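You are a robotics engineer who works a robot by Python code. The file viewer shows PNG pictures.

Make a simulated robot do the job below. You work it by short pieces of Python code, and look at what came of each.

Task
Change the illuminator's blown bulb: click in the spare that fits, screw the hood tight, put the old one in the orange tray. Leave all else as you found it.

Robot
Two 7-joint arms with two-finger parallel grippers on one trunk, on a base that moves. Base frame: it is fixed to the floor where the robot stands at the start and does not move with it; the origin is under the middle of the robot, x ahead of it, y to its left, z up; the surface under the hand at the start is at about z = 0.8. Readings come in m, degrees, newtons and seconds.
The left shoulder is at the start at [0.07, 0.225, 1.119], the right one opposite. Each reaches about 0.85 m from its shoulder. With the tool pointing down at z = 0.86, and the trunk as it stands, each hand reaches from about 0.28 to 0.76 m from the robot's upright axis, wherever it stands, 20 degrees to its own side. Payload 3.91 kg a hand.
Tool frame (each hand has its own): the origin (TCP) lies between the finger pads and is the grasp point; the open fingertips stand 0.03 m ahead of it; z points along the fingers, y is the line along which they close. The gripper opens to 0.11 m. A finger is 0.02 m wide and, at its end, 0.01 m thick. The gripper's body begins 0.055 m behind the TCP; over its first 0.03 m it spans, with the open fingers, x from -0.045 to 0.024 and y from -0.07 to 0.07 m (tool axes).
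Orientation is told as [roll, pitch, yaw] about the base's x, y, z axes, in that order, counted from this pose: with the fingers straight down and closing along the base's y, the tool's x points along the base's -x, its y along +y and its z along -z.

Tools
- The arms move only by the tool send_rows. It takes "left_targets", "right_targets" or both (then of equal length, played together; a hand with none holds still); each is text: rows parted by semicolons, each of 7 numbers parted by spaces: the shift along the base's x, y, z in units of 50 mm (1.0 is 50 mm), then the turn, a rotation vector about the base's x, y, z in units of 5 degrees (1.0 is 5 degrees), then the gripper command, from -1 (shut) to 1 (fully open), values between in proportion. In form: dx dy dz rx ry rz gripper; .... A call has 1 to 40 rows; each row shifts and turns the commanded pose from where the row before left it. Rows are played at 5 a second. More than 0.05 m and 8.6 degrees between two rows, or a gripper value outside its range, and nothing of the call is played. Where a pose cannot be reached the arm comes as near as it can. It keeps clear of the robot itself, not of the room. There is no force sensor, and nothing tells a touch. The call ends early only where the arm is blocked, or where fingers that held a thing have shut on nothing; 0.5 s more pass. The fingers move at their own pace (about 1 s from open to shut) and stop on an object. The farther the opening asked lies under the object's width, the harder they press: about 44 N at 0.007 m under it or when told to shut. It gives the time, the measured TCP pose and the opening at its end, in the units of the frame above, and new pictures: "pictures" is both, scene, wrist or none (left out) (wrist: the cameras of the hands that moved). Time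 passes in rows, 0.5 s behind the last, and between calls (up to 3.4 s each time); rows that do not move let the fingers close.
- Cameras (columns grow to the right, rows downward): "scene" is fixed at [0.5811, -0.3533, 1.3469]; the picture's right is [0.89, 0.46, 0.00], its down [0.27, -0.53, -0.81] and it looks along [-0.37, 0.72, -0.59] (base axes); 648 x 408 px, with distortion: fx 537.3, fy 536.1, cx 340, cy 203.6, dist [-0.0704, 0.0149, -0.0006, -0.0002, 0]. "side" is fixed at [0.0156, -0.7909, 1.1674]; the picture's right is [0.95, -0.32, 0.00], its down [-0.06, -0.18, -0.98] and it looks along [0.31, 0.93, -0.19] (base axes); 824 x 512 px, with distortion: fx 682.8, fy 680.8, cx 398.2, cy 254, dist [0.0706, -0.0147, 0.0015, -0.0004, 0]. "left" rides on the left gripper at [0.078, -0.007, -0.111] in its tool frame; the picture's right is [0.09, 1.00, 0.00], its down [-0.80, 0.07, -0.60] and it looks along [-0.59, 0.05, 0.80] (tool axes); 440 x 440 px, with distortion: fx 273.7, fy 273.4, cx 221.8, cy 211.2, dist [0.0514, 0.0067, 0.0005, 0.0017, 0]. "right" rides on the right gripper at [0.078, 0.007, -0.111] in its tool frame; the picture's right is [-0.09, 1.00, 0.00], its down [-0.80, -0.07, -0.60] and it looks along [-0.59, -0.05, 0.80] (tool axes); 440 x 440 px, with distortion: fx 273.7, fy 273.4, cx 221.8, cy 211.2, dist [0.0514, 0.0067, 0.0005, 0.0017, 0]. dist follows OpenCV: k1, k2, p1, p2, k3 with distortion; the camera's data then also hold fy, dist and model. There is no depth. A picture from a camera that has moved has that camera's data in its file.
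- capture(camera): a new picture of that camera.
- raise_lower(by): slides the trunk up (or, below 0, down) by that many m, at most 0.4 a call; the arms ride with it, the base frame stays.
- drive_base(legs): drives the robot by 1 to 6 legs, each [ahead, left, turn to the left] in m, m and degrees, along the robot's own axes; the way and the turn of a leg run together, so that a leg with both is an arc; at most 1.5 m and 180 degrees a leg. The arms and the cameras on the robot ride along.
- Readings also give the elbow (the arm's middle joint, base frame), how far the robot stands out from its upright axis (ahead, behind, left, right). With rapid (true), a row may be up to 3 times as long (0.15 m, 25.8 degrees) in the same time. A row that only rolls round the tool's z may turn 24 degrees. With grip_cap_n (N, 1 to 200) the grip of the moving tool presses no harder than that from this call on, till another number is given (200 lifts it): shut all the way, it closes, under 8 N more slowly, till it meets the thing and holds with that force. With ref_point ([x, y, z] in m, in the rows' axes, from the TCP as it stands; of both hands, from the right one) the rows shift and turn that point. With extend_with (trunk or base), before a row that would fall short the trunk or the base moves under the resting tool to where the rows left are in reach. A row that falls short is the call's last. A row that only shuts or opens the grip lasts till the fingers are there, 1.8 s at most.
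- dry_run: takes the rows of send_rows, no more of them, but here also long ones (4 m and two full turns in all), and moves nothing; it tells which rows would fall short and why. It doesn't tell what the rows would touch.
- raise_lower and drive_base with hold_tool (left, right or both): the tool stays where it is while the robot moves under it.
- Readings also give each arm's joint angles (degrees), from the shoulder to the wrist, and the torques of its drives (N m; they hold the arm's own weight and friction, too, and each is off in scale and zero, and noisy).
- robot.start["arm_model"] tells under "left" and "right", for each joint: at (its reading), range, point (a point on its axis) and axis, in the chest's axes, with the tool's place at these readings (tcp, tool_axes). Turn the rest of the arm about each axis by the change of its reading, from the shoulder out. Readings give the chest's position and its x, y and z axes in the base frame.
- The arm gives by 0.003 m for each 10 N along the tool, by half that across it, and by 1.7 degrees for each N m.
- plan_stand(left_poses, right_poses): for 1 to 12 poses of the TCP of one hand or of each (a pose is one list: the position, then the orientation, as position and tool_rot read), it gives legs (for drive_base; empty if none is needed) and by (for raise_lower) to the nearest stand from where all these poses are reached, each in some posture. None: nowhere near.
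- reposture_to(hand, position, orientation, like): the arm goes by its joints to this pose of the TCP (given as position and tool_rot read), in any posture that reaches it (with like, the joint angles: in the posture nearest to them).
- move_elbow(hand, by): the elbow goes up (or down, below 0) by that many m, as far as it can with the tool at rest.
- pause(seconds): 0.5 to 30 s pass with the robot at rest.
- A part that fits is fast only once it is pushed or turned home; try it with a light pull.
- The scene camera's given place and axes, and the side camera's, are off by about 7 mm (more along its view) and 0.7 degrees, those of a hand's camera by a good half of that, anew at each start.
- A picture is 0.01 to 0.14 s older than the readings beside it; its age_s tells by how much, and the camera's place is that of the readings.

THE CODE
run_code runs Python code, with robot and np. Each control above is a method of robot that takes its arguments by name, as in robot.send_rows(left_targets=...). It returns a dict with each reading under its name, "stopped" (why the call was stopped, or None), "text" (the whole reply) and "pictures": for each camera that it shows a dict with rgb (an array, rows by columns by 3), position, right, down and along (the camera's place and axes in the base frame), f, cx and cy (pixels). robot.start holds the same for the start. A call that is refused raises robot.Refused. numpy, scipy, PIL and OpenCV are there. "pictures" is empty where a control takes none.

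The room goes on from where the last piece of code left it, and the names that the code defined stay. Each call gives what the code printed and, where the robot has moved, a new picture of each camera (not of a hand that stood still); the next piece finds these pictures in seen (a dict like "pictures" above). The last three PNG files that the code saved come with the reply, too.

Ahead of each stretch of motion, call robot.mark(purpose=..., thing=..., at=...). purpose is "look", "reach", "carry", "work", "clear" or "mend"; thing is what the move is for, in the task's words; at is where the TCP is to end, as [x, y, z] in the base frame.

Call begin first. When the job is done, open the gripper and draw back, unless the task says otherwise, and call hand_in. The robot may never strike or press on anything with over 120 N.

Request:
begin()

```text
The code runs in /workdir/runs/start0.
t: 0.0
left_position: [0.3747, 0.3538, 1.0207]
left_tool_rot: [0.0, 0.1, 0.0]
left_finger_gap: 0.1099
left_joint angles: [-4.0, 124.1, 19.1, 120.0, -82.5, 35.8, 129.6]
left_joint torques: [7.48, 8.29, 8.81, -6.51, 0.11, -0.11, -0.09]
left_elbow: [0.0993, 0.4704, 1.2921]
right_position: [0.3736, -0.028, 1.1111]
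right_tool_rot: [-0.1, 0.2, 0.0]
right_finger_gap: 0.1102
right_joint angles: [164.8, 12.8, -124.9, 109.6, -49.0, 63.4, -172.3]
right_joint torques: [8.95, 3.07, 2.77, -7.89, 0.0, 0.0, 0.02]
right_elbow: [0.1603, -0.2752, 1.3986]
trunk travel left (down, up): [-0.614, 0.326]
robot x, y, heading: [-0.0006, -0.0012, -0.3]
stands out: [0.427, 0.265, 0.553, 0.342]
chest position: [0.0046, 0.0009, 1.1181]
chest axes: [[1.0, 0.0, -0.0028], [0.0, 1.0, -0.0014], [0.0028, 0.0014, 1.0]]
at 0 s; pictures: scene, right, left, side
```

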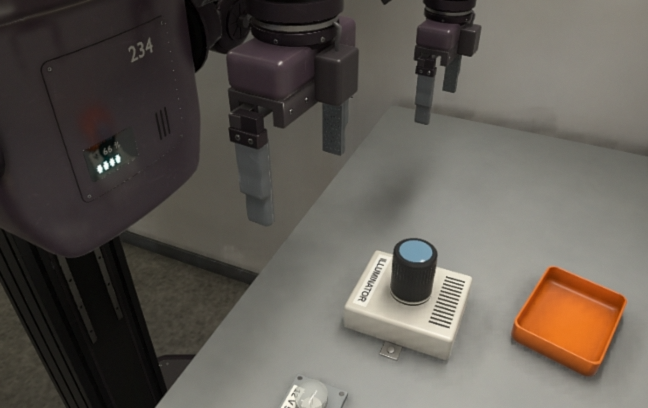

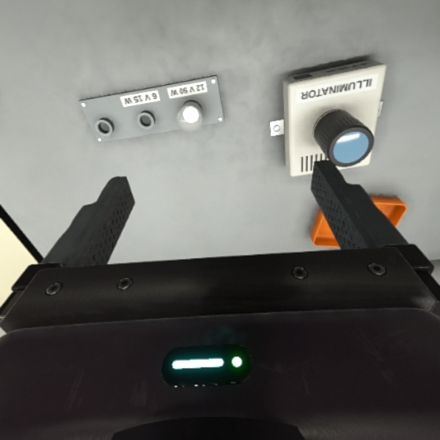

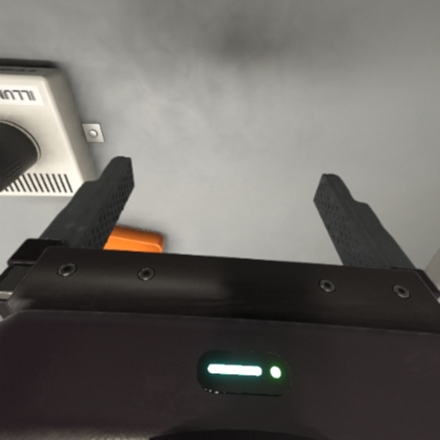

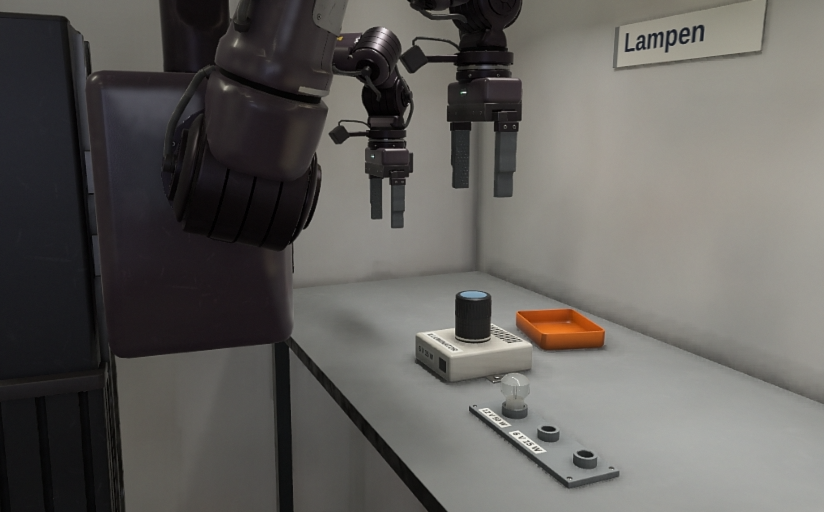

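```python
from PIL import Image
import cv2
S=robot.start
print(S.keys())
P=S['pictures']
for k,p in P.items():
    print(k,{a:(b if a!='rgb' else b.shape) for a,b in p.items()})
def crop(p,box,s,name):
    im=Image.fromarray(np.asarray(p['rgb']).astype(np.uint8)).crop(box)
    im=im.resize((im.width*s,im.height*s),Image.BICUBIC); im.save(name)
crop(P['side'],(390,270,650,500),5,'a.png')
crop(P['right'],(60,40,420,260),4,'b.png')
crop(P['scene'],(260,220,648,408),4,'c.png')
print(S['arm_model'])
```

```text
dict_keys(['stopped', 'text', 't', 'left_position', 'left_tool_rot', 'left_finger_gap', 'left_joint angles', 'left_joint torques', 'left_elbow', 'right_position', 'right_tool_rot', 'right_finger_gap', 'right_joint angles', 'right_joint torques', 'right_elbow', 'trunk travel left (down, up)', 'robot x, y, heading', 'stands out', 'chest position', 'chest axes', 'pictures', 'arm_model'])
scene {'position': array([ 0.5811, -0.3533,  1.3469]), 'right': array([0.8901, 0.4557, 0.    ]), 'down': array([ 0.2691, -0.5257, -0.807 ]), 'along': array([-0.3677,  0.7183, -0.5906]), 'f': 537.3, 'cx': 340.0, 'cy': 203.6, 'fy': 536.1, 'dist': array([-0.0704,  0.0149, -0.0006, -0.0002,  0.    ]), 'model': 'radial', 'age_s': 0.039, 'rgb': (408, 648, 3)}
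right {'position': array([ 0.2954, -0.0219,  1.2221]), 'right': array([ 8.89e-02,  9.96e-01, -7.00e-04]), 'down': array([ 0.801 , -0.0711,  0.5945]), 'along': array([ 0.5921, -0.0534, -0.8042]), 'f': 273.7, 'cx': 221.8, 'cy': 211.2, 'fy': 273.4, 'dist': array([0.0514, 0.0067, 0.0005, 0.0017, 0.    ]), 'model': 'radial', 'age_s': 0.033, 'rgb': (440, 440, 3)}
left {'position': array([0.2972, 0.3492, 1.1305]), 'right': array([-0.0881,  0.9961, -0.0017]), 'down': array([0.8018, 0.0719, 0.5933]), 'along': array([ 0.5911,  0.0509, -0.805 ]), 'f': 273.7, 'cx': 221.8, 'cy': 211.2, 'fy': 273.4, 'dist': array([0.0514, 0.0067, 0.0005, 0.0017, 0.    ]), 'model': 'radial', 'age_s': 0.016, 'rgb': (440, 440, 3)}
side {'position': array([ 0.0156, -0.7909,  1.1674]), 'right': array([ 0.9473, -0.3205,  0.    ]), 'down': array([-0.0618, -0.1828, -0.9812]), 'along': array([ 0.3145,  0.9295, -0.193 ]), 'f': 682.8, 'cx': 398.2, 'cy': 254.0, 'fy': 680.8, 'dist': array([ 0.0706, -0.0147,  0.0015, -0.0004,  0.    ]), 'model': 'radial', 'age_s': 0.02, 'rgb': (512, 824, 3)}
{'left': {'at': [-4.02, 124.12, 19.08, 120.05, -82.55, 35.82, 129.59], 'range': [[-66.0, 170.0], [-23.0, 147.0], [-147.0, 147.0], [2.0, 144.0], [-84.0, 84.0], [-115.0, 115.0], [-172.0, 172.0]], 'point': [[0.0669, 0.1534, 0.0006], [0.0669, 0.2234, 0.0007], [0.0703, 0.2978, 0.0512], [0.0974, 0.4678, 0.1731], [0.3394, 0.317, 0.1556], [0.3677, 0.3509, 0.095], [0.3679, 0.351, 0.04]], 'axis': [[0.0, -1.0, -0.0014], [0.9977, 0.0001, -0.0674], [-0.0378, -0.827, -0.5609], [0.2734, 0.5313, -0.8018], [-0.514, -0.6239, -0.5887], [-0.7708, 0.6371, -0.0024], [-0.0045, -0.0017, 1.0]], 'slides': [False, False, False, False, False, False, False], 'tcp': [0.3685, 0.3512, -0.095], 'tool_axes': [[-1.0, -0.0002, -0.0045], [-0.0002, 1.0, 0.0017], [0.0045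, 0.0017, -1.0]]}, 'right': {'at': [164.82, 12.8, -124.95, 109.64, -49.04, 63.38, -172.26], 'range': [[-66.0, 170.0], [-23.0, 147.0], [-147.0, 147.0], [2.0, 144.0], [-84.0, 84.0], [-115.0, 115.0], [-172.0, 172.0]], 'point': [[0.0669, -0.1566, 0.0002], [0.0669, -0.2266, 0.0001], [0.0896, -0.2467, 0.0848], [0.1547, -0.2775, 0.2831], [0.3004, -0.0405, 0.2184], [0.367, -0.0314, 0.1851], [0.3673, -0.0313, 0.1301]], 'axis': [[0.0, -1.0, -0.0014], [0.9658, 0.0004, -0.2591], [0.2527, -0.223, 0.9415], [-0.7588, 0.5581, 0.3358], [0.4397, 0.0587, 0.8962], [-0.1346, 0.9909, 0.0012], [0.0047, 0.0018, -1.0]], 'slides': [False, False, False, False, False, False, False], 'tcp': [0.3679, -0.031, -0.0049], 'tool_axes': [[-1.0, 0.0001, -0.0047], [0.0001, 1.0, 0.0018], [0.0047, 0.0018, -1.0]]}}
at 0 s; pictures: a.png, b.png, c.png
```

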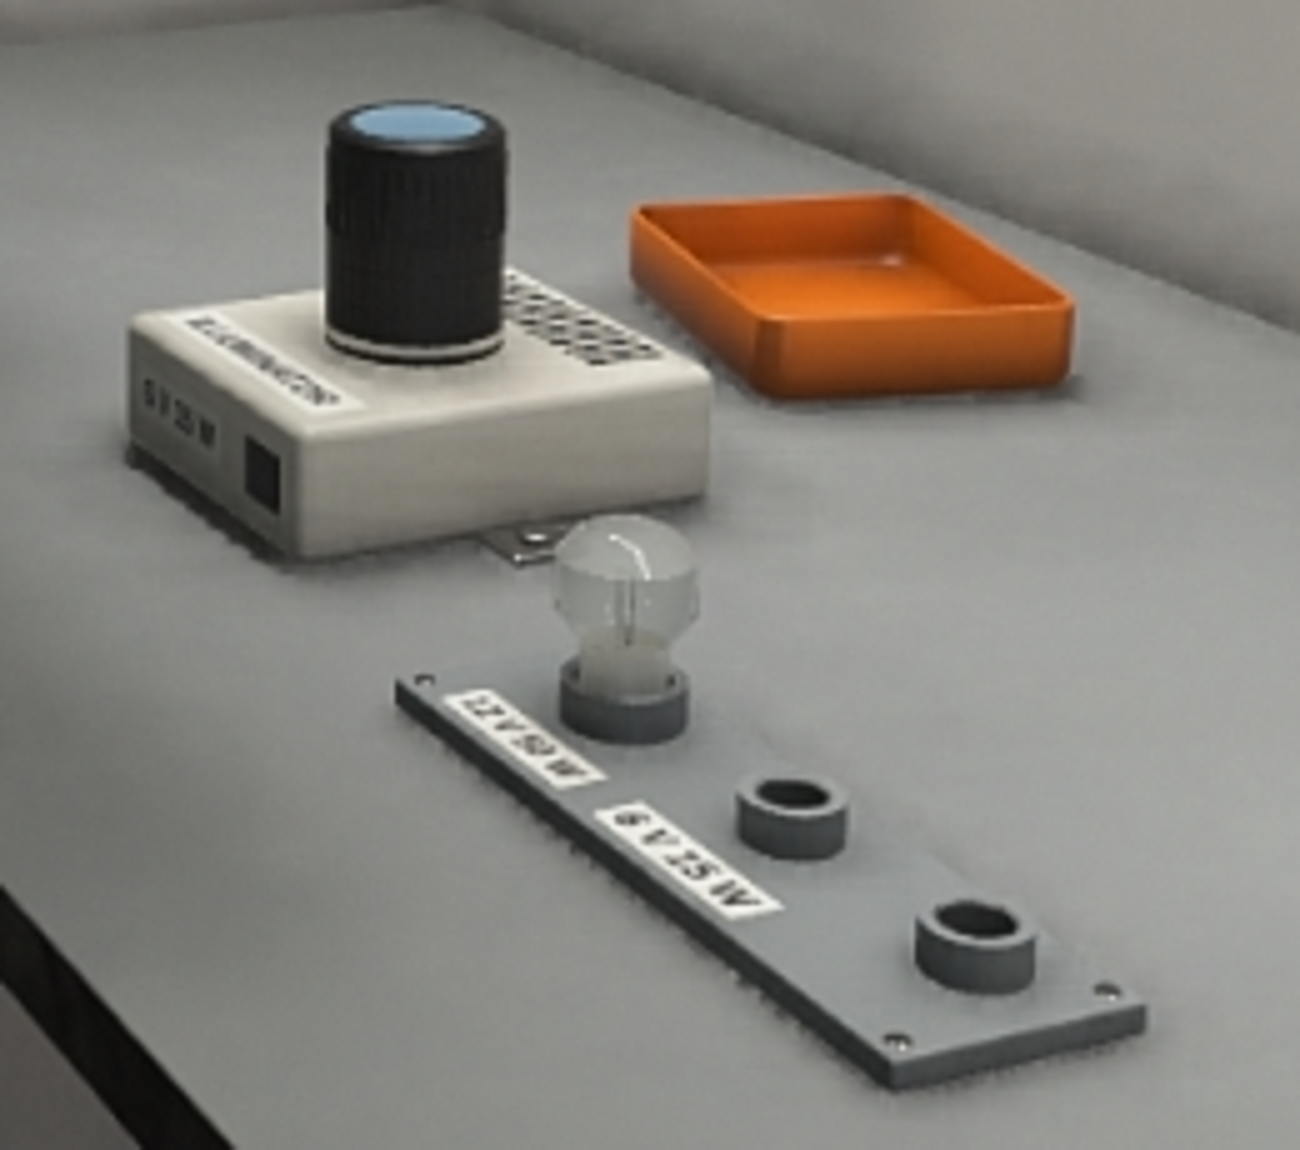

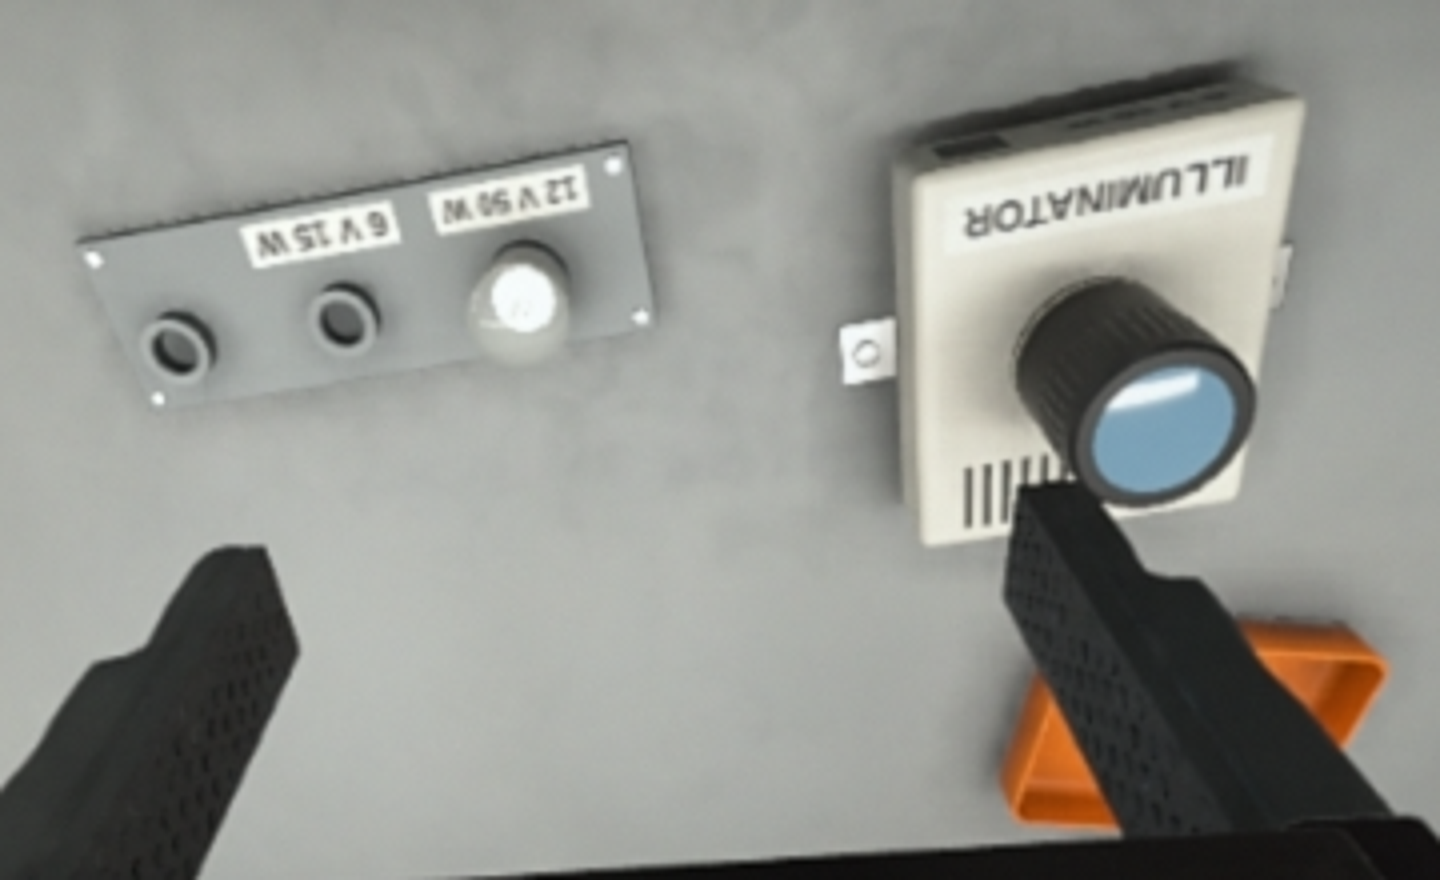

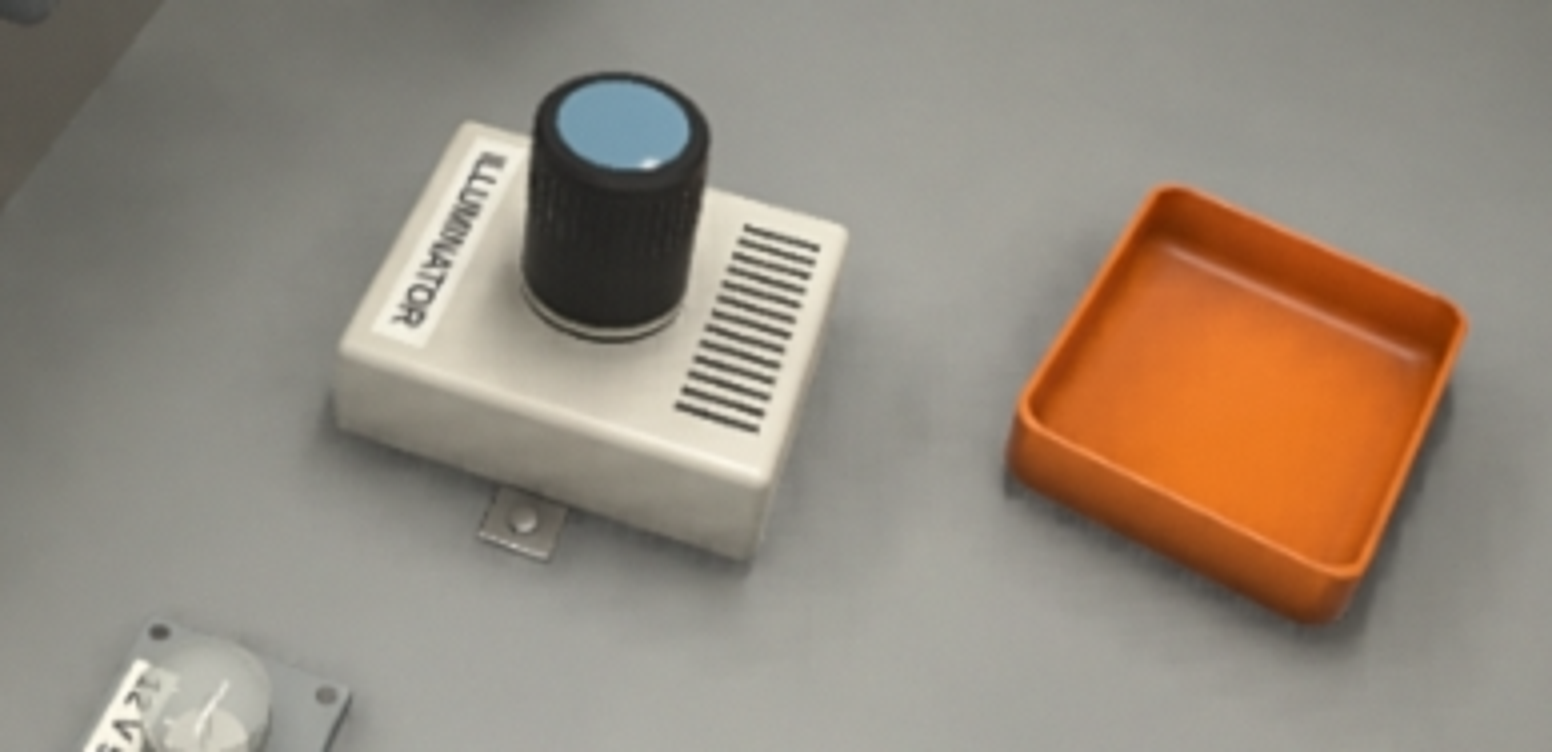

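```python
crop(P['side'],(405,325,475,390),16,'a.png')
crop(P['right'],(0,0,440,440),3,'b.png')
crop(P['side'],(0,0,824,512),2,'c.png')
```

```text
at 0 s; pictures: a.png, b.png, c.png
```

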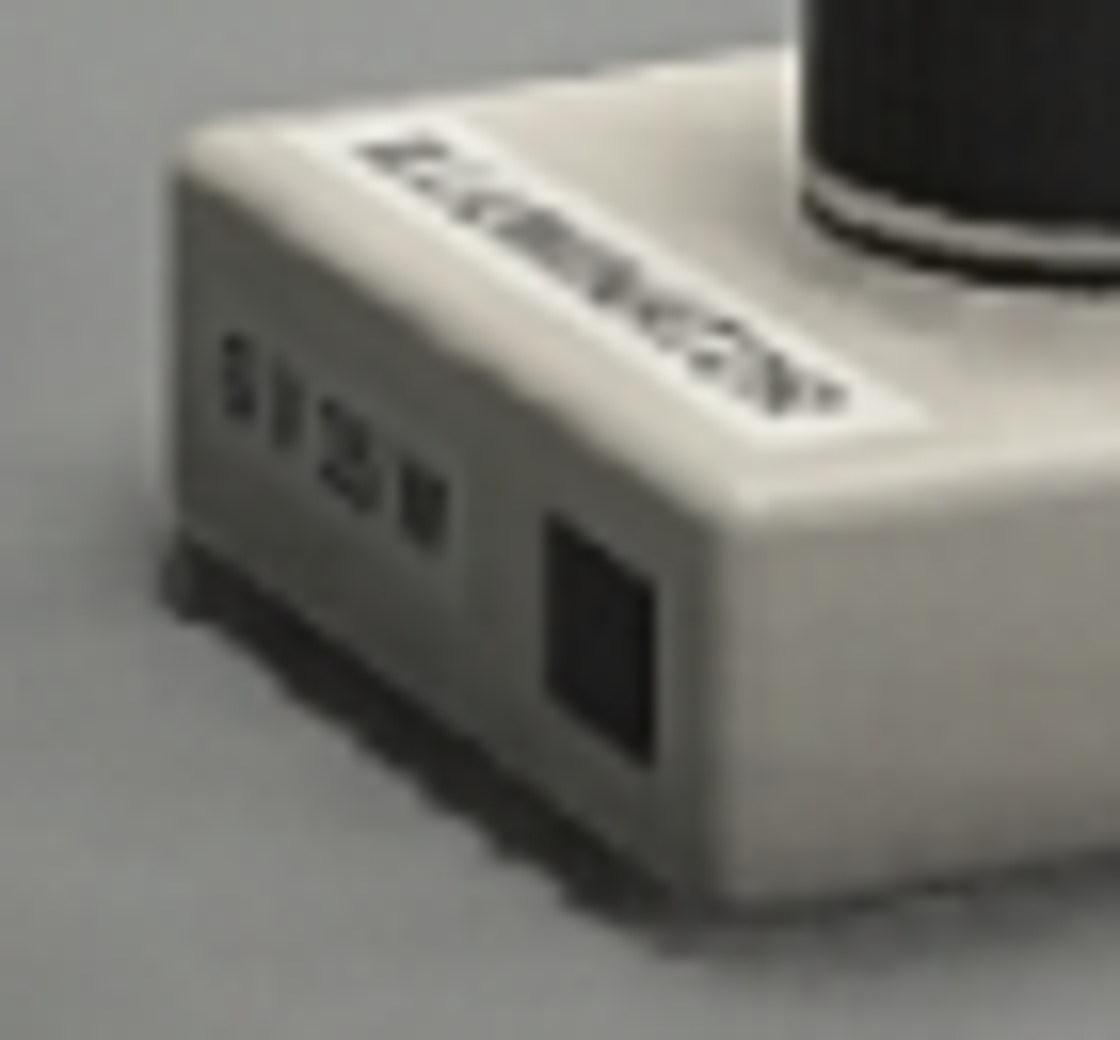

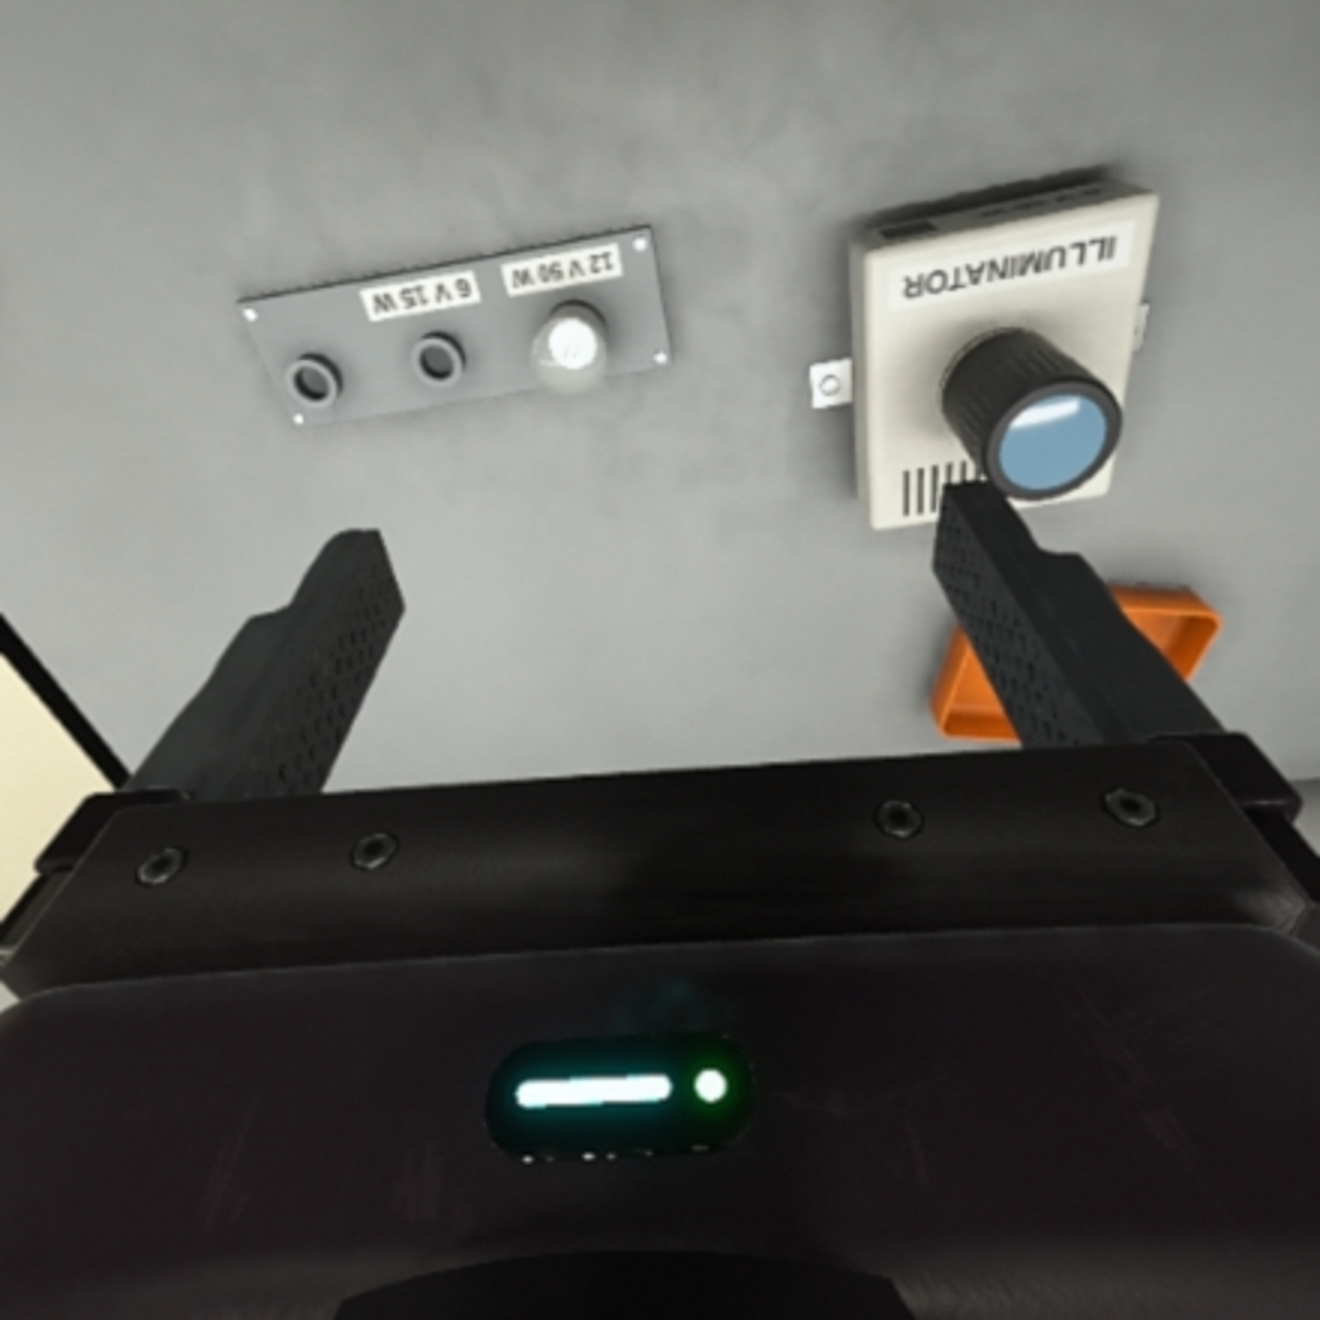

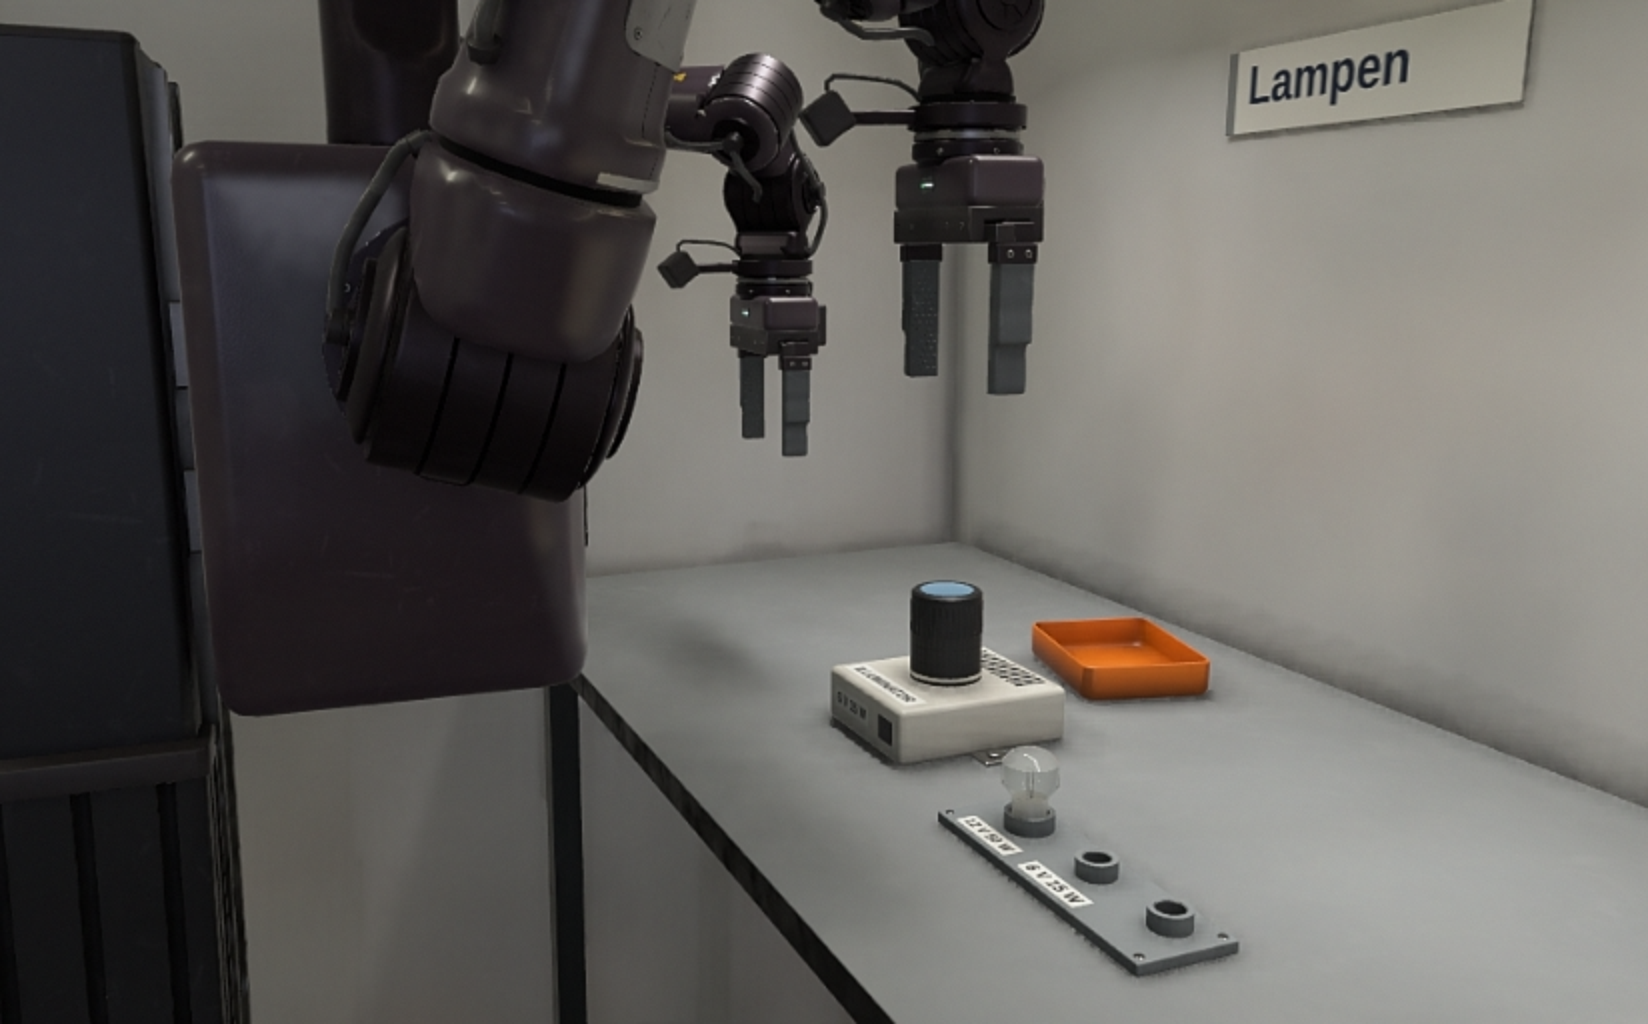

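```python
def Kd(p): return np.array([[p['f'],0,p['cx']],[0,p['fy'],p['cy']],[0,0,1.]]),np.array(p['dist'],float)
def Rm(p): return np.array([p['right'],p['down'],p['along']],float)
def ray(p,u,v):
    K,d=Kd(p); n=cv2.undistortPoints(np.array([[[u,v]]],float),K,d)[0,0]
    r=Rm(p).T@np.array([n[0],n[1],1]); return np.array(p['position'],float),r/np.linalg.norm(r)
def onz(p,u,v,z):
    o,r=ray(p,u,v); return o+r*(z-o[2])/r[2]
def proj(p,X):
    X=np.atleast_2d(X).astype(float); c=(X-p['position'])@Rm(p).T
    K,d=Kd(p); uv=cv2.projectPoints(c,np.zeros(3),np.zeros(3),K,d)[0][:,0]
    bad=(c[:,2]<=0.01)|(np.hypot(c[:,0],c[:,1])/np.maximum(c[:,2],1e-6)>1.3)
    uv[bad]=-1e3
    return uv
def tri(obs):
    A=np.zeros((3,3));b=np.zeros(3)
    rs=[ray(*o) for o in obs]
    for o,r in rs:
        M=np.eye(3)-np.outer(r,r);A+=M;b+=M@o
    X=np.linalg.solve(A,b)
    return X,[round(float(np.linalg.norm(np.cross(X-o,r))),4) for o,r in rs]
print('hood top',tri([(P['scene'],260+622/4,220+125/4),(P['side'],390+417/5,270+122/5),(P['right'],60+1163/4,40+428/4)]))
print('tab',tri([(P['scene'],260+524/4,220+520/4),(P['side'],390+537/5,270+537/5),(P['right'],60+866/4,40+352/4)]))
print('rack screw',tri([(P['scene'],260+160/4,220+632/4),(P['side'],390+424/5,270+680/5),(P['right'],60+613/4,40+164/4)]))
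print('rack mid',tri([(P['side'],390+793/5,270+794/5),(P['right'],60+343/4,40+322/4)]))
print('rack 3',tri([(P['side'],390+976/5,270+918/5),(P['right'],60+174/4,40+350/4)]))
print('bulb',tri([(P['side'],390+626/5,270+585/5),(P['right'],60+520/4,40+315/4),(P['scene'],260+208/4,220+700/4)]))
for uv in [(0,205),(43,260),(0,218),(37,262)]: print(onz(P['right'],*uv,0.8))
xs=np.arange(1.0,0.1,-0.002); ys=np.arange(1.0,-1.0,-0.002)
G=np.array([[x,y,0.8] for x in xs for y in ys])
def ortho(p):
    uv=proj(p,G).reshape(len(xs),len(ys),2).astype(np.float32)
    return cv2.remap(np.asarray(p['rgb']).astype(np.uint8),uv[...,0],uv[...,1],cv2.INTER_LINEAR,borderValue=(0,0,120))
o=[ortho(P[k]) for k in ['scene','side','left','right']]
Image.fromarray(np.vstack([np.hstack(o[:2]),np.hstack(o[2:])])).save('a.png')
```

```text
hood top (array([0.44157087, 0.11947861, 0.91325007]), [0.0062, 0.0046, 0.0022])
tab (array([0.44759222, 0.04890939, 0.80794847]), [0.0071, 0.0058, 0.0027])
rack screw (array([ 0.37129541, -0.04005217,  0.81229189]), [0.0076, 0.006, 0.0043])
rack mid (array([ 0.41809603, -0.1453296 ,  0.8160153 ]), [0.0008, 0.0008])
rack 3 (array([ 0.42324866, -0.21006169,  0.8165921 ]), [0.0007, 0.0007])
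bulb (array([ 0.40803721, -0.07459034,  0.84745847]), [0.007, 0.004, 0.0083])
[ 0.55599512 -0.45344399  0.8       ]
[ 0.70236435 -0.44592707  0.8       ]
[ 0.58477769 -0.47015336  0.8       ]
[ 0.70698618 -0.46107633  0.8       ]
at 0 s; pictures: a.png
```

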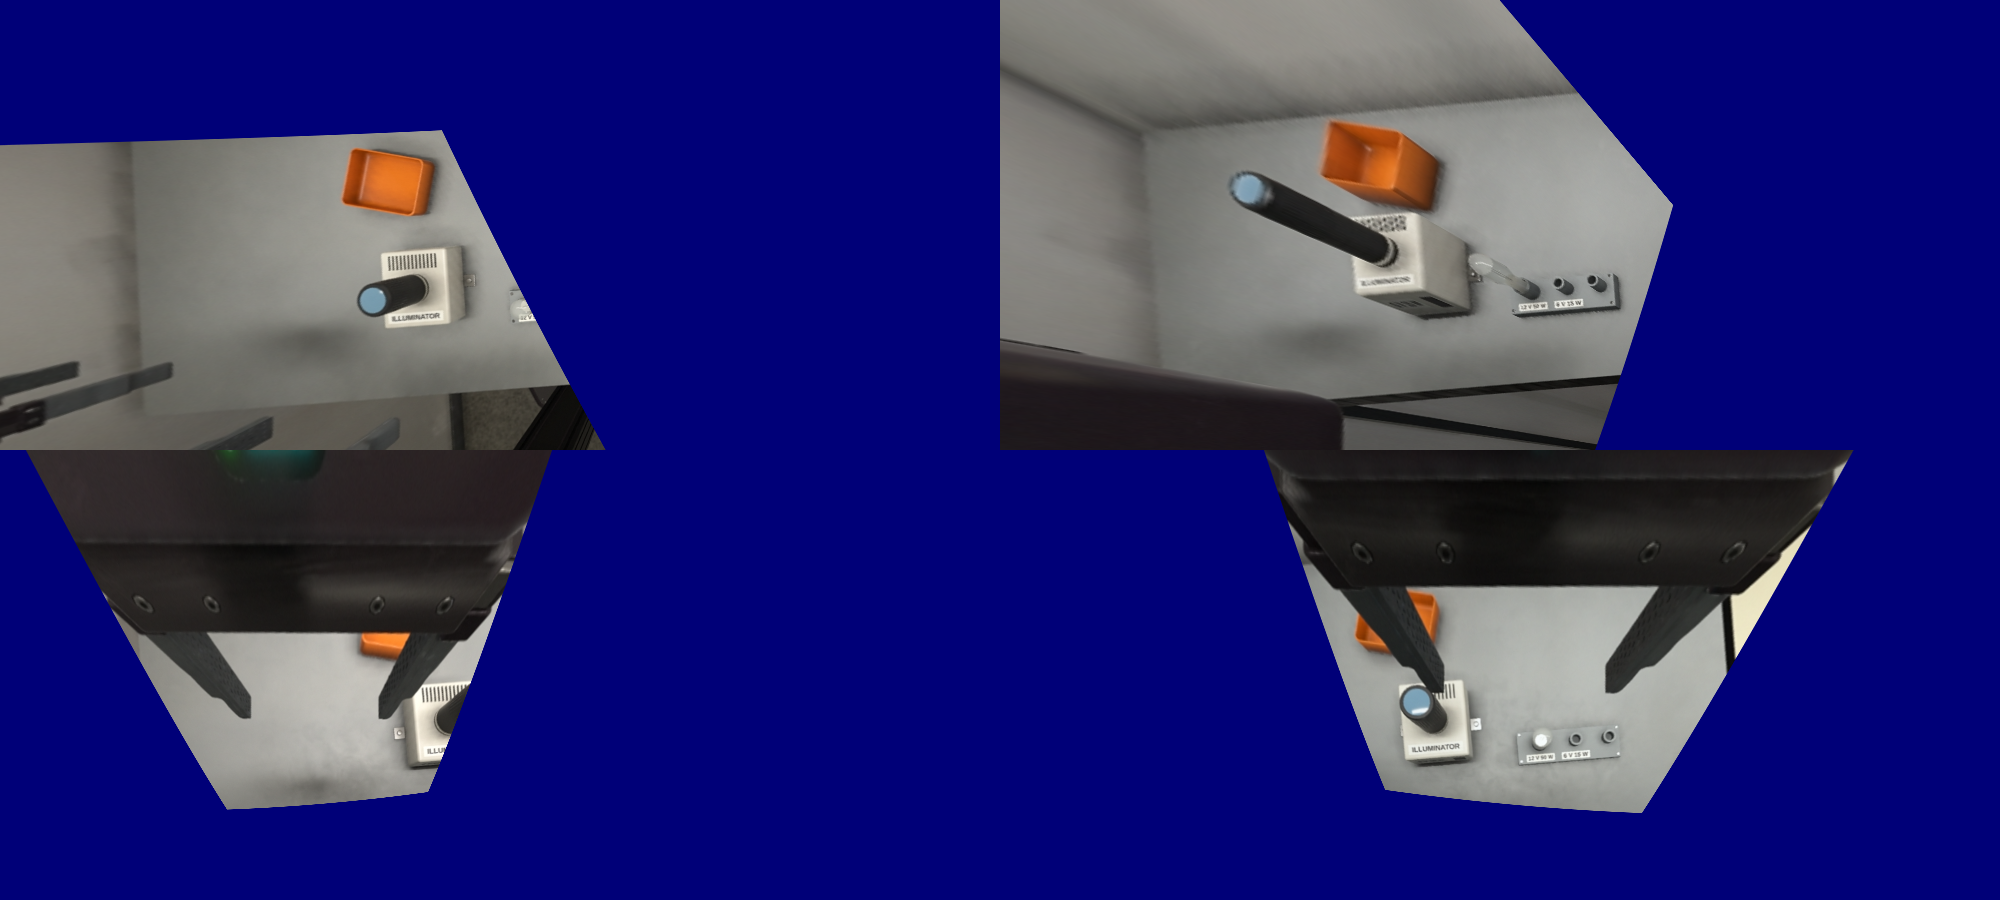

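```python
from scipy.spatial.transform import Rotation as Rot
R0=np.diag([-1.,1,-1])
state=dict(S)
def rpy2R(r): return Rot.from_euler('xyz',r,degrees=True)
def rows_to(p0,r0,p1,r1,g,step=0.03,astep=6,nmin=3):
    d=np.array(p1)-np.array(p0); rv=(r1*r0.inv()).as_rotvec(degrees=True)
    n=max(nmin,int(np.ceil(1.5*max(np.linalg.norm(d)/step,np.linalg.norm(rv)/astep))))
    t=np.linspace(0,1,n+1); s=np.diff(3*t**2-2*t**3)
    return [list(d*k/0.05)+list(rv*k/5)+[g] for k in s]
def txt(rows): return '; '.join(' '.join('%.4f'%v for v in r) for r in rows)
def aim(yaw,tilt): return Rot.from_euler('z',yaw,degrees=True)*Rot.from_euler('y',-tilt,degrees=True)
p1=[0.42,-0.22,1.11]; r1=aim(-72,22)
rows=rows_to(state['right_position'],rpy2R(state['right_tool_rot']),p1,r1,1,astep=8)
print(len(rows)); print(robot.dry_run(right_targets=txt(rows))['text'])
```

```text
15
every row is in reach
at 0 s; pictures: scene, side
```

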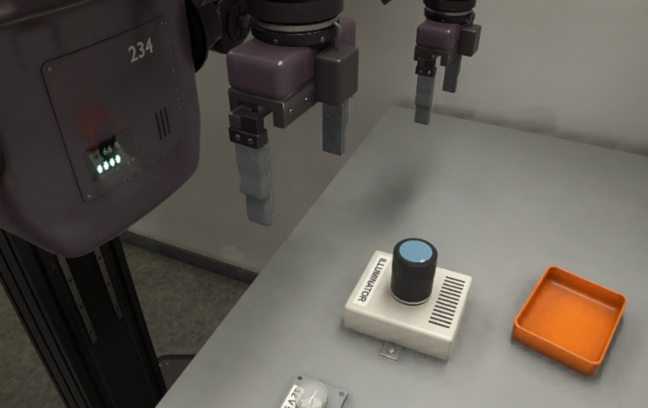

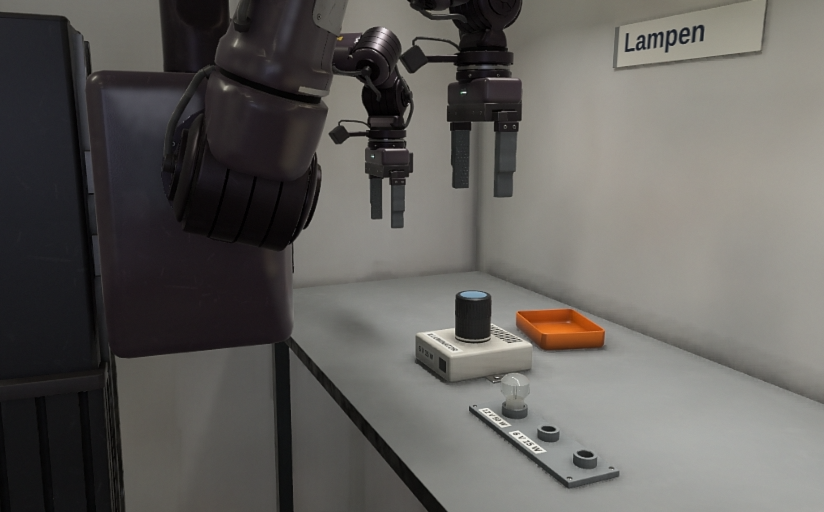

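```python
robot.mark(purpose="look",thing="the spare that fits",at=p1)
state=robot.send_rows(right_targets=txt(rows),pictures="both")
print(state['text'])
L1=state['pictures']['right']
crop(L1,(0,0,440,300),3,'a.png')
```

```text
t: 3.9
left_position: [0.3749, 0.3536, 1.0208]
left_tool_rot: [0.0, 0.1, 0.0]
left_finger_gap: 0.1099
left_joint angles: [-4.1, 124.1, 19.0, 120.0, -82.5, 35.8, 129.5]
left_joint torques: [7.46, 8.59, 8.33, -6.4, 0.09, -0.15, -0.02]
left_elbow: [0.0993, 0.4704, 1.2921]
right_position: [0.42, -0.2202, 1.1114]
right_tool_rot: [0.2, -22.1, -71.9]
right_finger_gap: 0.1102
right_joint angles: [166.9, 18.8, -138.7, 112.8, -79.3, 46.1, -138.1]
right_joint torques: [10.14, -0.09, 2.99, -6.82, -0.53, -0.19, -0.01]
right_elbow: [0.1506, -0.3083, 1.3965]
right joints allow a turn about the tool's z of: [310.0, -30.0]
trunk travel left (down, up): [-0.614, 0.326]
robot x, y, heading: [-0.0006, -0.0012, -0.3]
stands out: [0.49, 0.265, 0.553, 0.381]
chest position: [0.0047, 0.0004, 1.1185]
chest axes: [[1.0, 0.0, -0.0029], [0.0, 1.0, -0.001], [0.0029, 0.001, 1.0]]
at 4 s; pictures: scene, right, side, a.png
```

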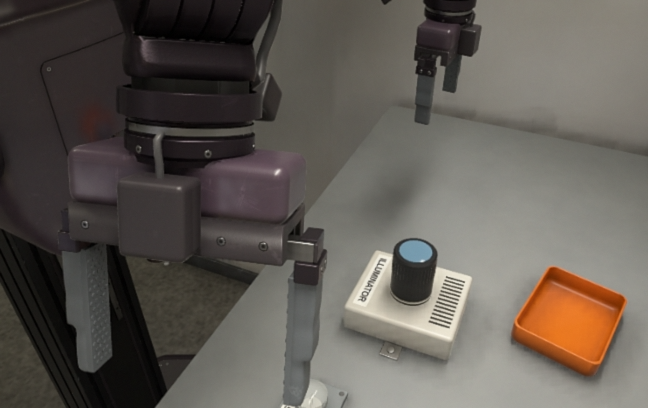

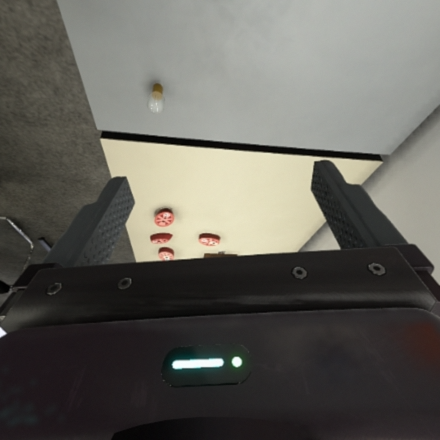

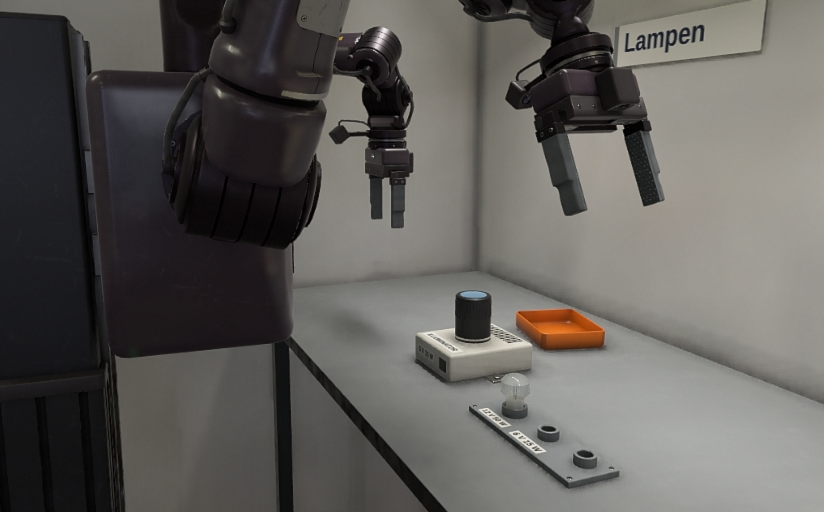

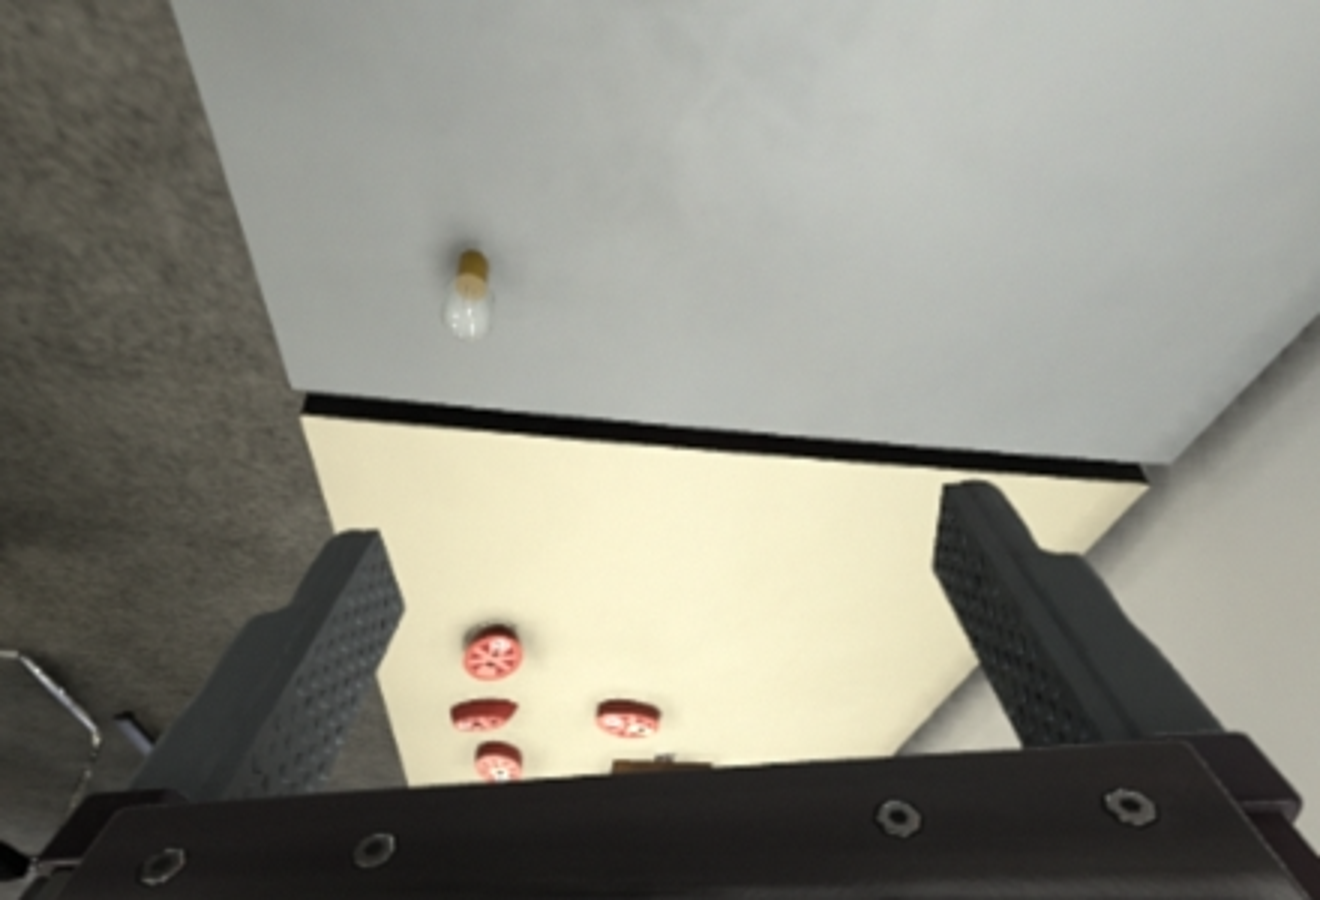

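```python
crop(L1,(126,68,186,128),16,'a.png')
for uv,z in [((158,88),0.8),((158,83.5),0.8),((156,105),0.84),((156,105),0.812),((156,113),0.812)]: print(uv,z,onz(L1,*uv,z))
b=onz(L1,158,88,0.8)
print(proj(L1,[b,b+[0,0,0.02],b+[0,0,0.04],b+[0,0,0.06]]))
print(L1['position'])
for k in ['side','right','scene']: print(k,proj(P[k],[b,b+[0,0,0.06]]))
Image.fromarray(ortho(L1)).save('b.png')
```

```text
(158, 88) 0.8 [ 0.37004019 -0.38298452  0.8       ]
(158, 83.5) 0.8 [ 0.36978665 -0.37552891  0.8       ]
(156, 105) 0.84 [ 0.3702555  -0.38244032  0.84      ]
(156, 105) 0.812 [ 0.36865397 -0.40461972  0.812     ]
(156, 113) 0.812 [ 0.36910375 -0.41985909  0.812     ]
[[158.03317092  88.00253705]
 [156.98015064  96.44540526]
 [155.86879346 105.29305891]
 [154.69381964 114.5786032 ]]
[ 0.39   -0.109   1.1852]
side [[653.4578735  582.2335357 ]
 [657.59001927 513.14804379]]
right [[-29.4567974   93.37243461]
 [-66.88603117 105.04460511]]
scene [[ 74.60184661 729.01217837]
 [ 47.19694483 713.14126675]]
at 4 s; pictures: a.png, b.png
```

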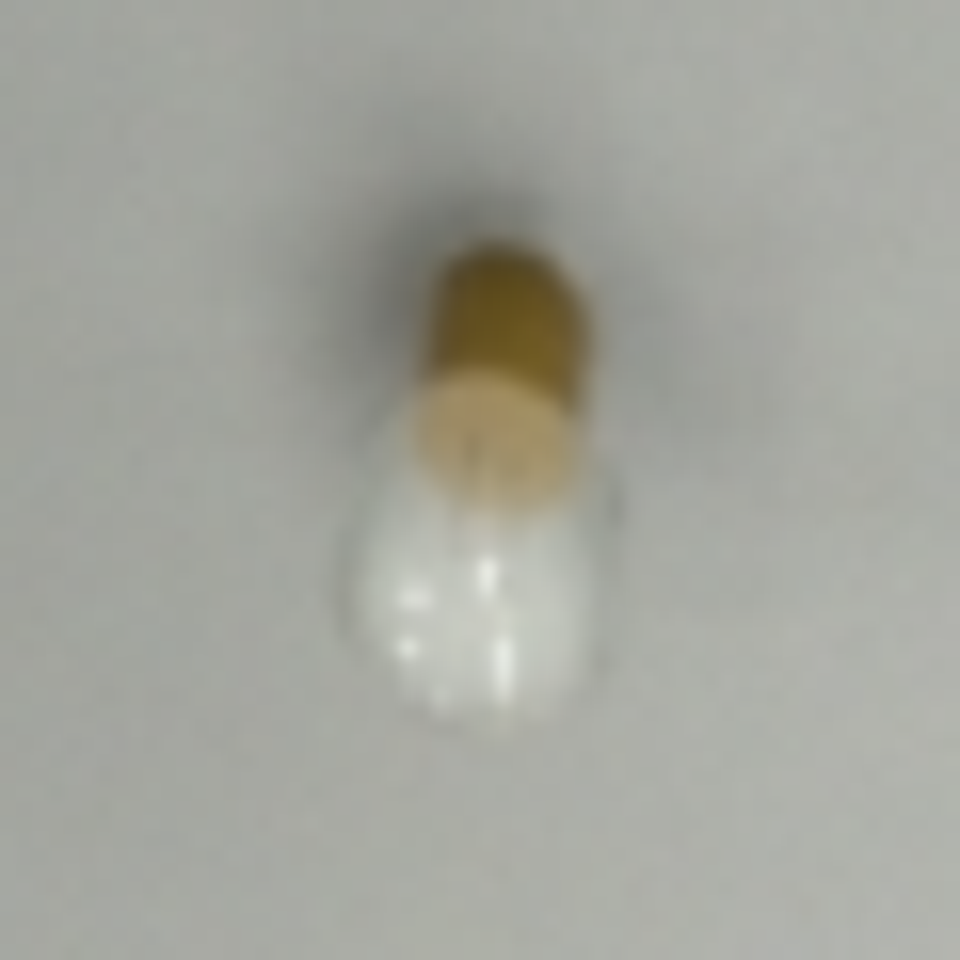

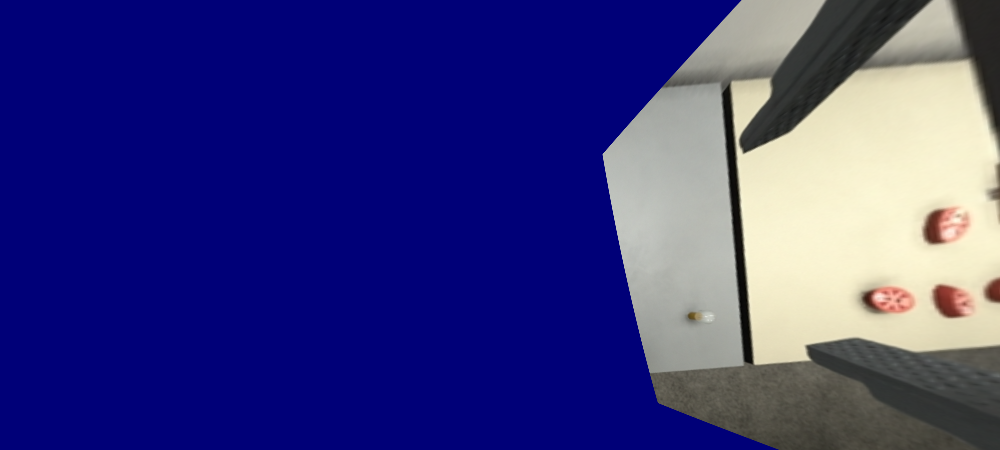

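```python
from PIL import ImageDraw
SC1=state['pictures']['scene']; SD1=robot.capture(camera='side')['pictures']['side']
def zoom(p,box,s,pts=None,grid=10,gamma=1.0):
    a=np.asarray(p['rgb']).astype(float)
    a=(255*(a/255)**gamma).astype(np.uint8)
    im=Image.fromarray(a).crop(box); im=im.resize((im.width*s,im.height*s),Image.BICUBIC)
    d=ImageDraw.Draw(im)
    f=lambda u,v:((u-box[0]+.5)*s,(v-box[1]+.5)*s)
    if grid:
        for u in range(-(-box[0]//grid)*grid,box[2],grid):
            x=f(u,0)[0]; d.line([x,0,x,8],fill=(255,255,0)); d.text((x+2,8),str(u),fill=(255,255,0))
            for v in range(-(-box[1]//grid)*grid,box[3],grid):
                x,y=f(u,v); d.ellipse([x-1,y-1,x+1,y+1],fill=(255,255,0))
        for v in range(-(-box[1]//grid)*grid,box[3],grid):
            y=f(0,v)[1]; d.line([0,y,8,y],fill=(255,255,0)); d.text((10,y-5),str(v),fill=(255,255,0))
    if pts is not None:
        for u,v in pts:
            x,y=f(u,v); d.ellipse([x-1.5,y-1.5,x+1.5,y+1.5],fill=(255,0,0))
    return im
def sheet(ims,name,cols=2):
    w=max(i.width for i in ims);h=max(i.height for i in ims)
    o=Image.new('RGB',(w*cols,h*(-(-len(ims)//cols))))
    for k,i in enumerate(ims): o.paste(i,((k%cols)*w,(k//cols)*h))
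    o.save(name)
def toolpose(st,h): return np.array(st[h+'_position'],float), rpy2R(st[h+'_tool_rot']).as_matrix()@R0
def tips(st,h):
    p,R=toolpose(st,h); g=st[h+'_finger_gap']/2
    return np.array([p+R@np.array([x,s*(g+t),0.03]) for s in(-1,1) for t in (0,0.01) for x in(-.01,.01)])
S1=dict(state)
sheet([zoom(P['scene'],(230,130,360,240),6,proj(P['scene'],tips(S,'right'))),
       zoom(P['scene'],(380,50,510,160),6,proj(P['scene'],tips(S,'left'))),
       zoom(P['side'],(360,160,520,240),5,proj(P['side'],np.vstack([tips(S,'left'),tips(S,'right')]))),
       zoom(SD1,(550,150,680,240),6,proj(SD1,tips(S1,'right')))],'a.png')
sheet([zoom(P['right'],(90,150,170,230),8,proj(P['right'],tips(S,'right')),gamma=.6),zoom(P['right'],(290,140,370,220),8,proj(P['right'],tips(S,'right')),gamma=.6),
       zoom(P['left'],(90,140,170,220),8,proj(P['left'],tips(S,'left')),gamma=.6),zoom(P['left'],(290,150,370,230),8,proj(P['left'],tips(S,'left')),gamma=.6)],'b.png')
```

```text
at 4 s; pictures: a.png, b.png
```

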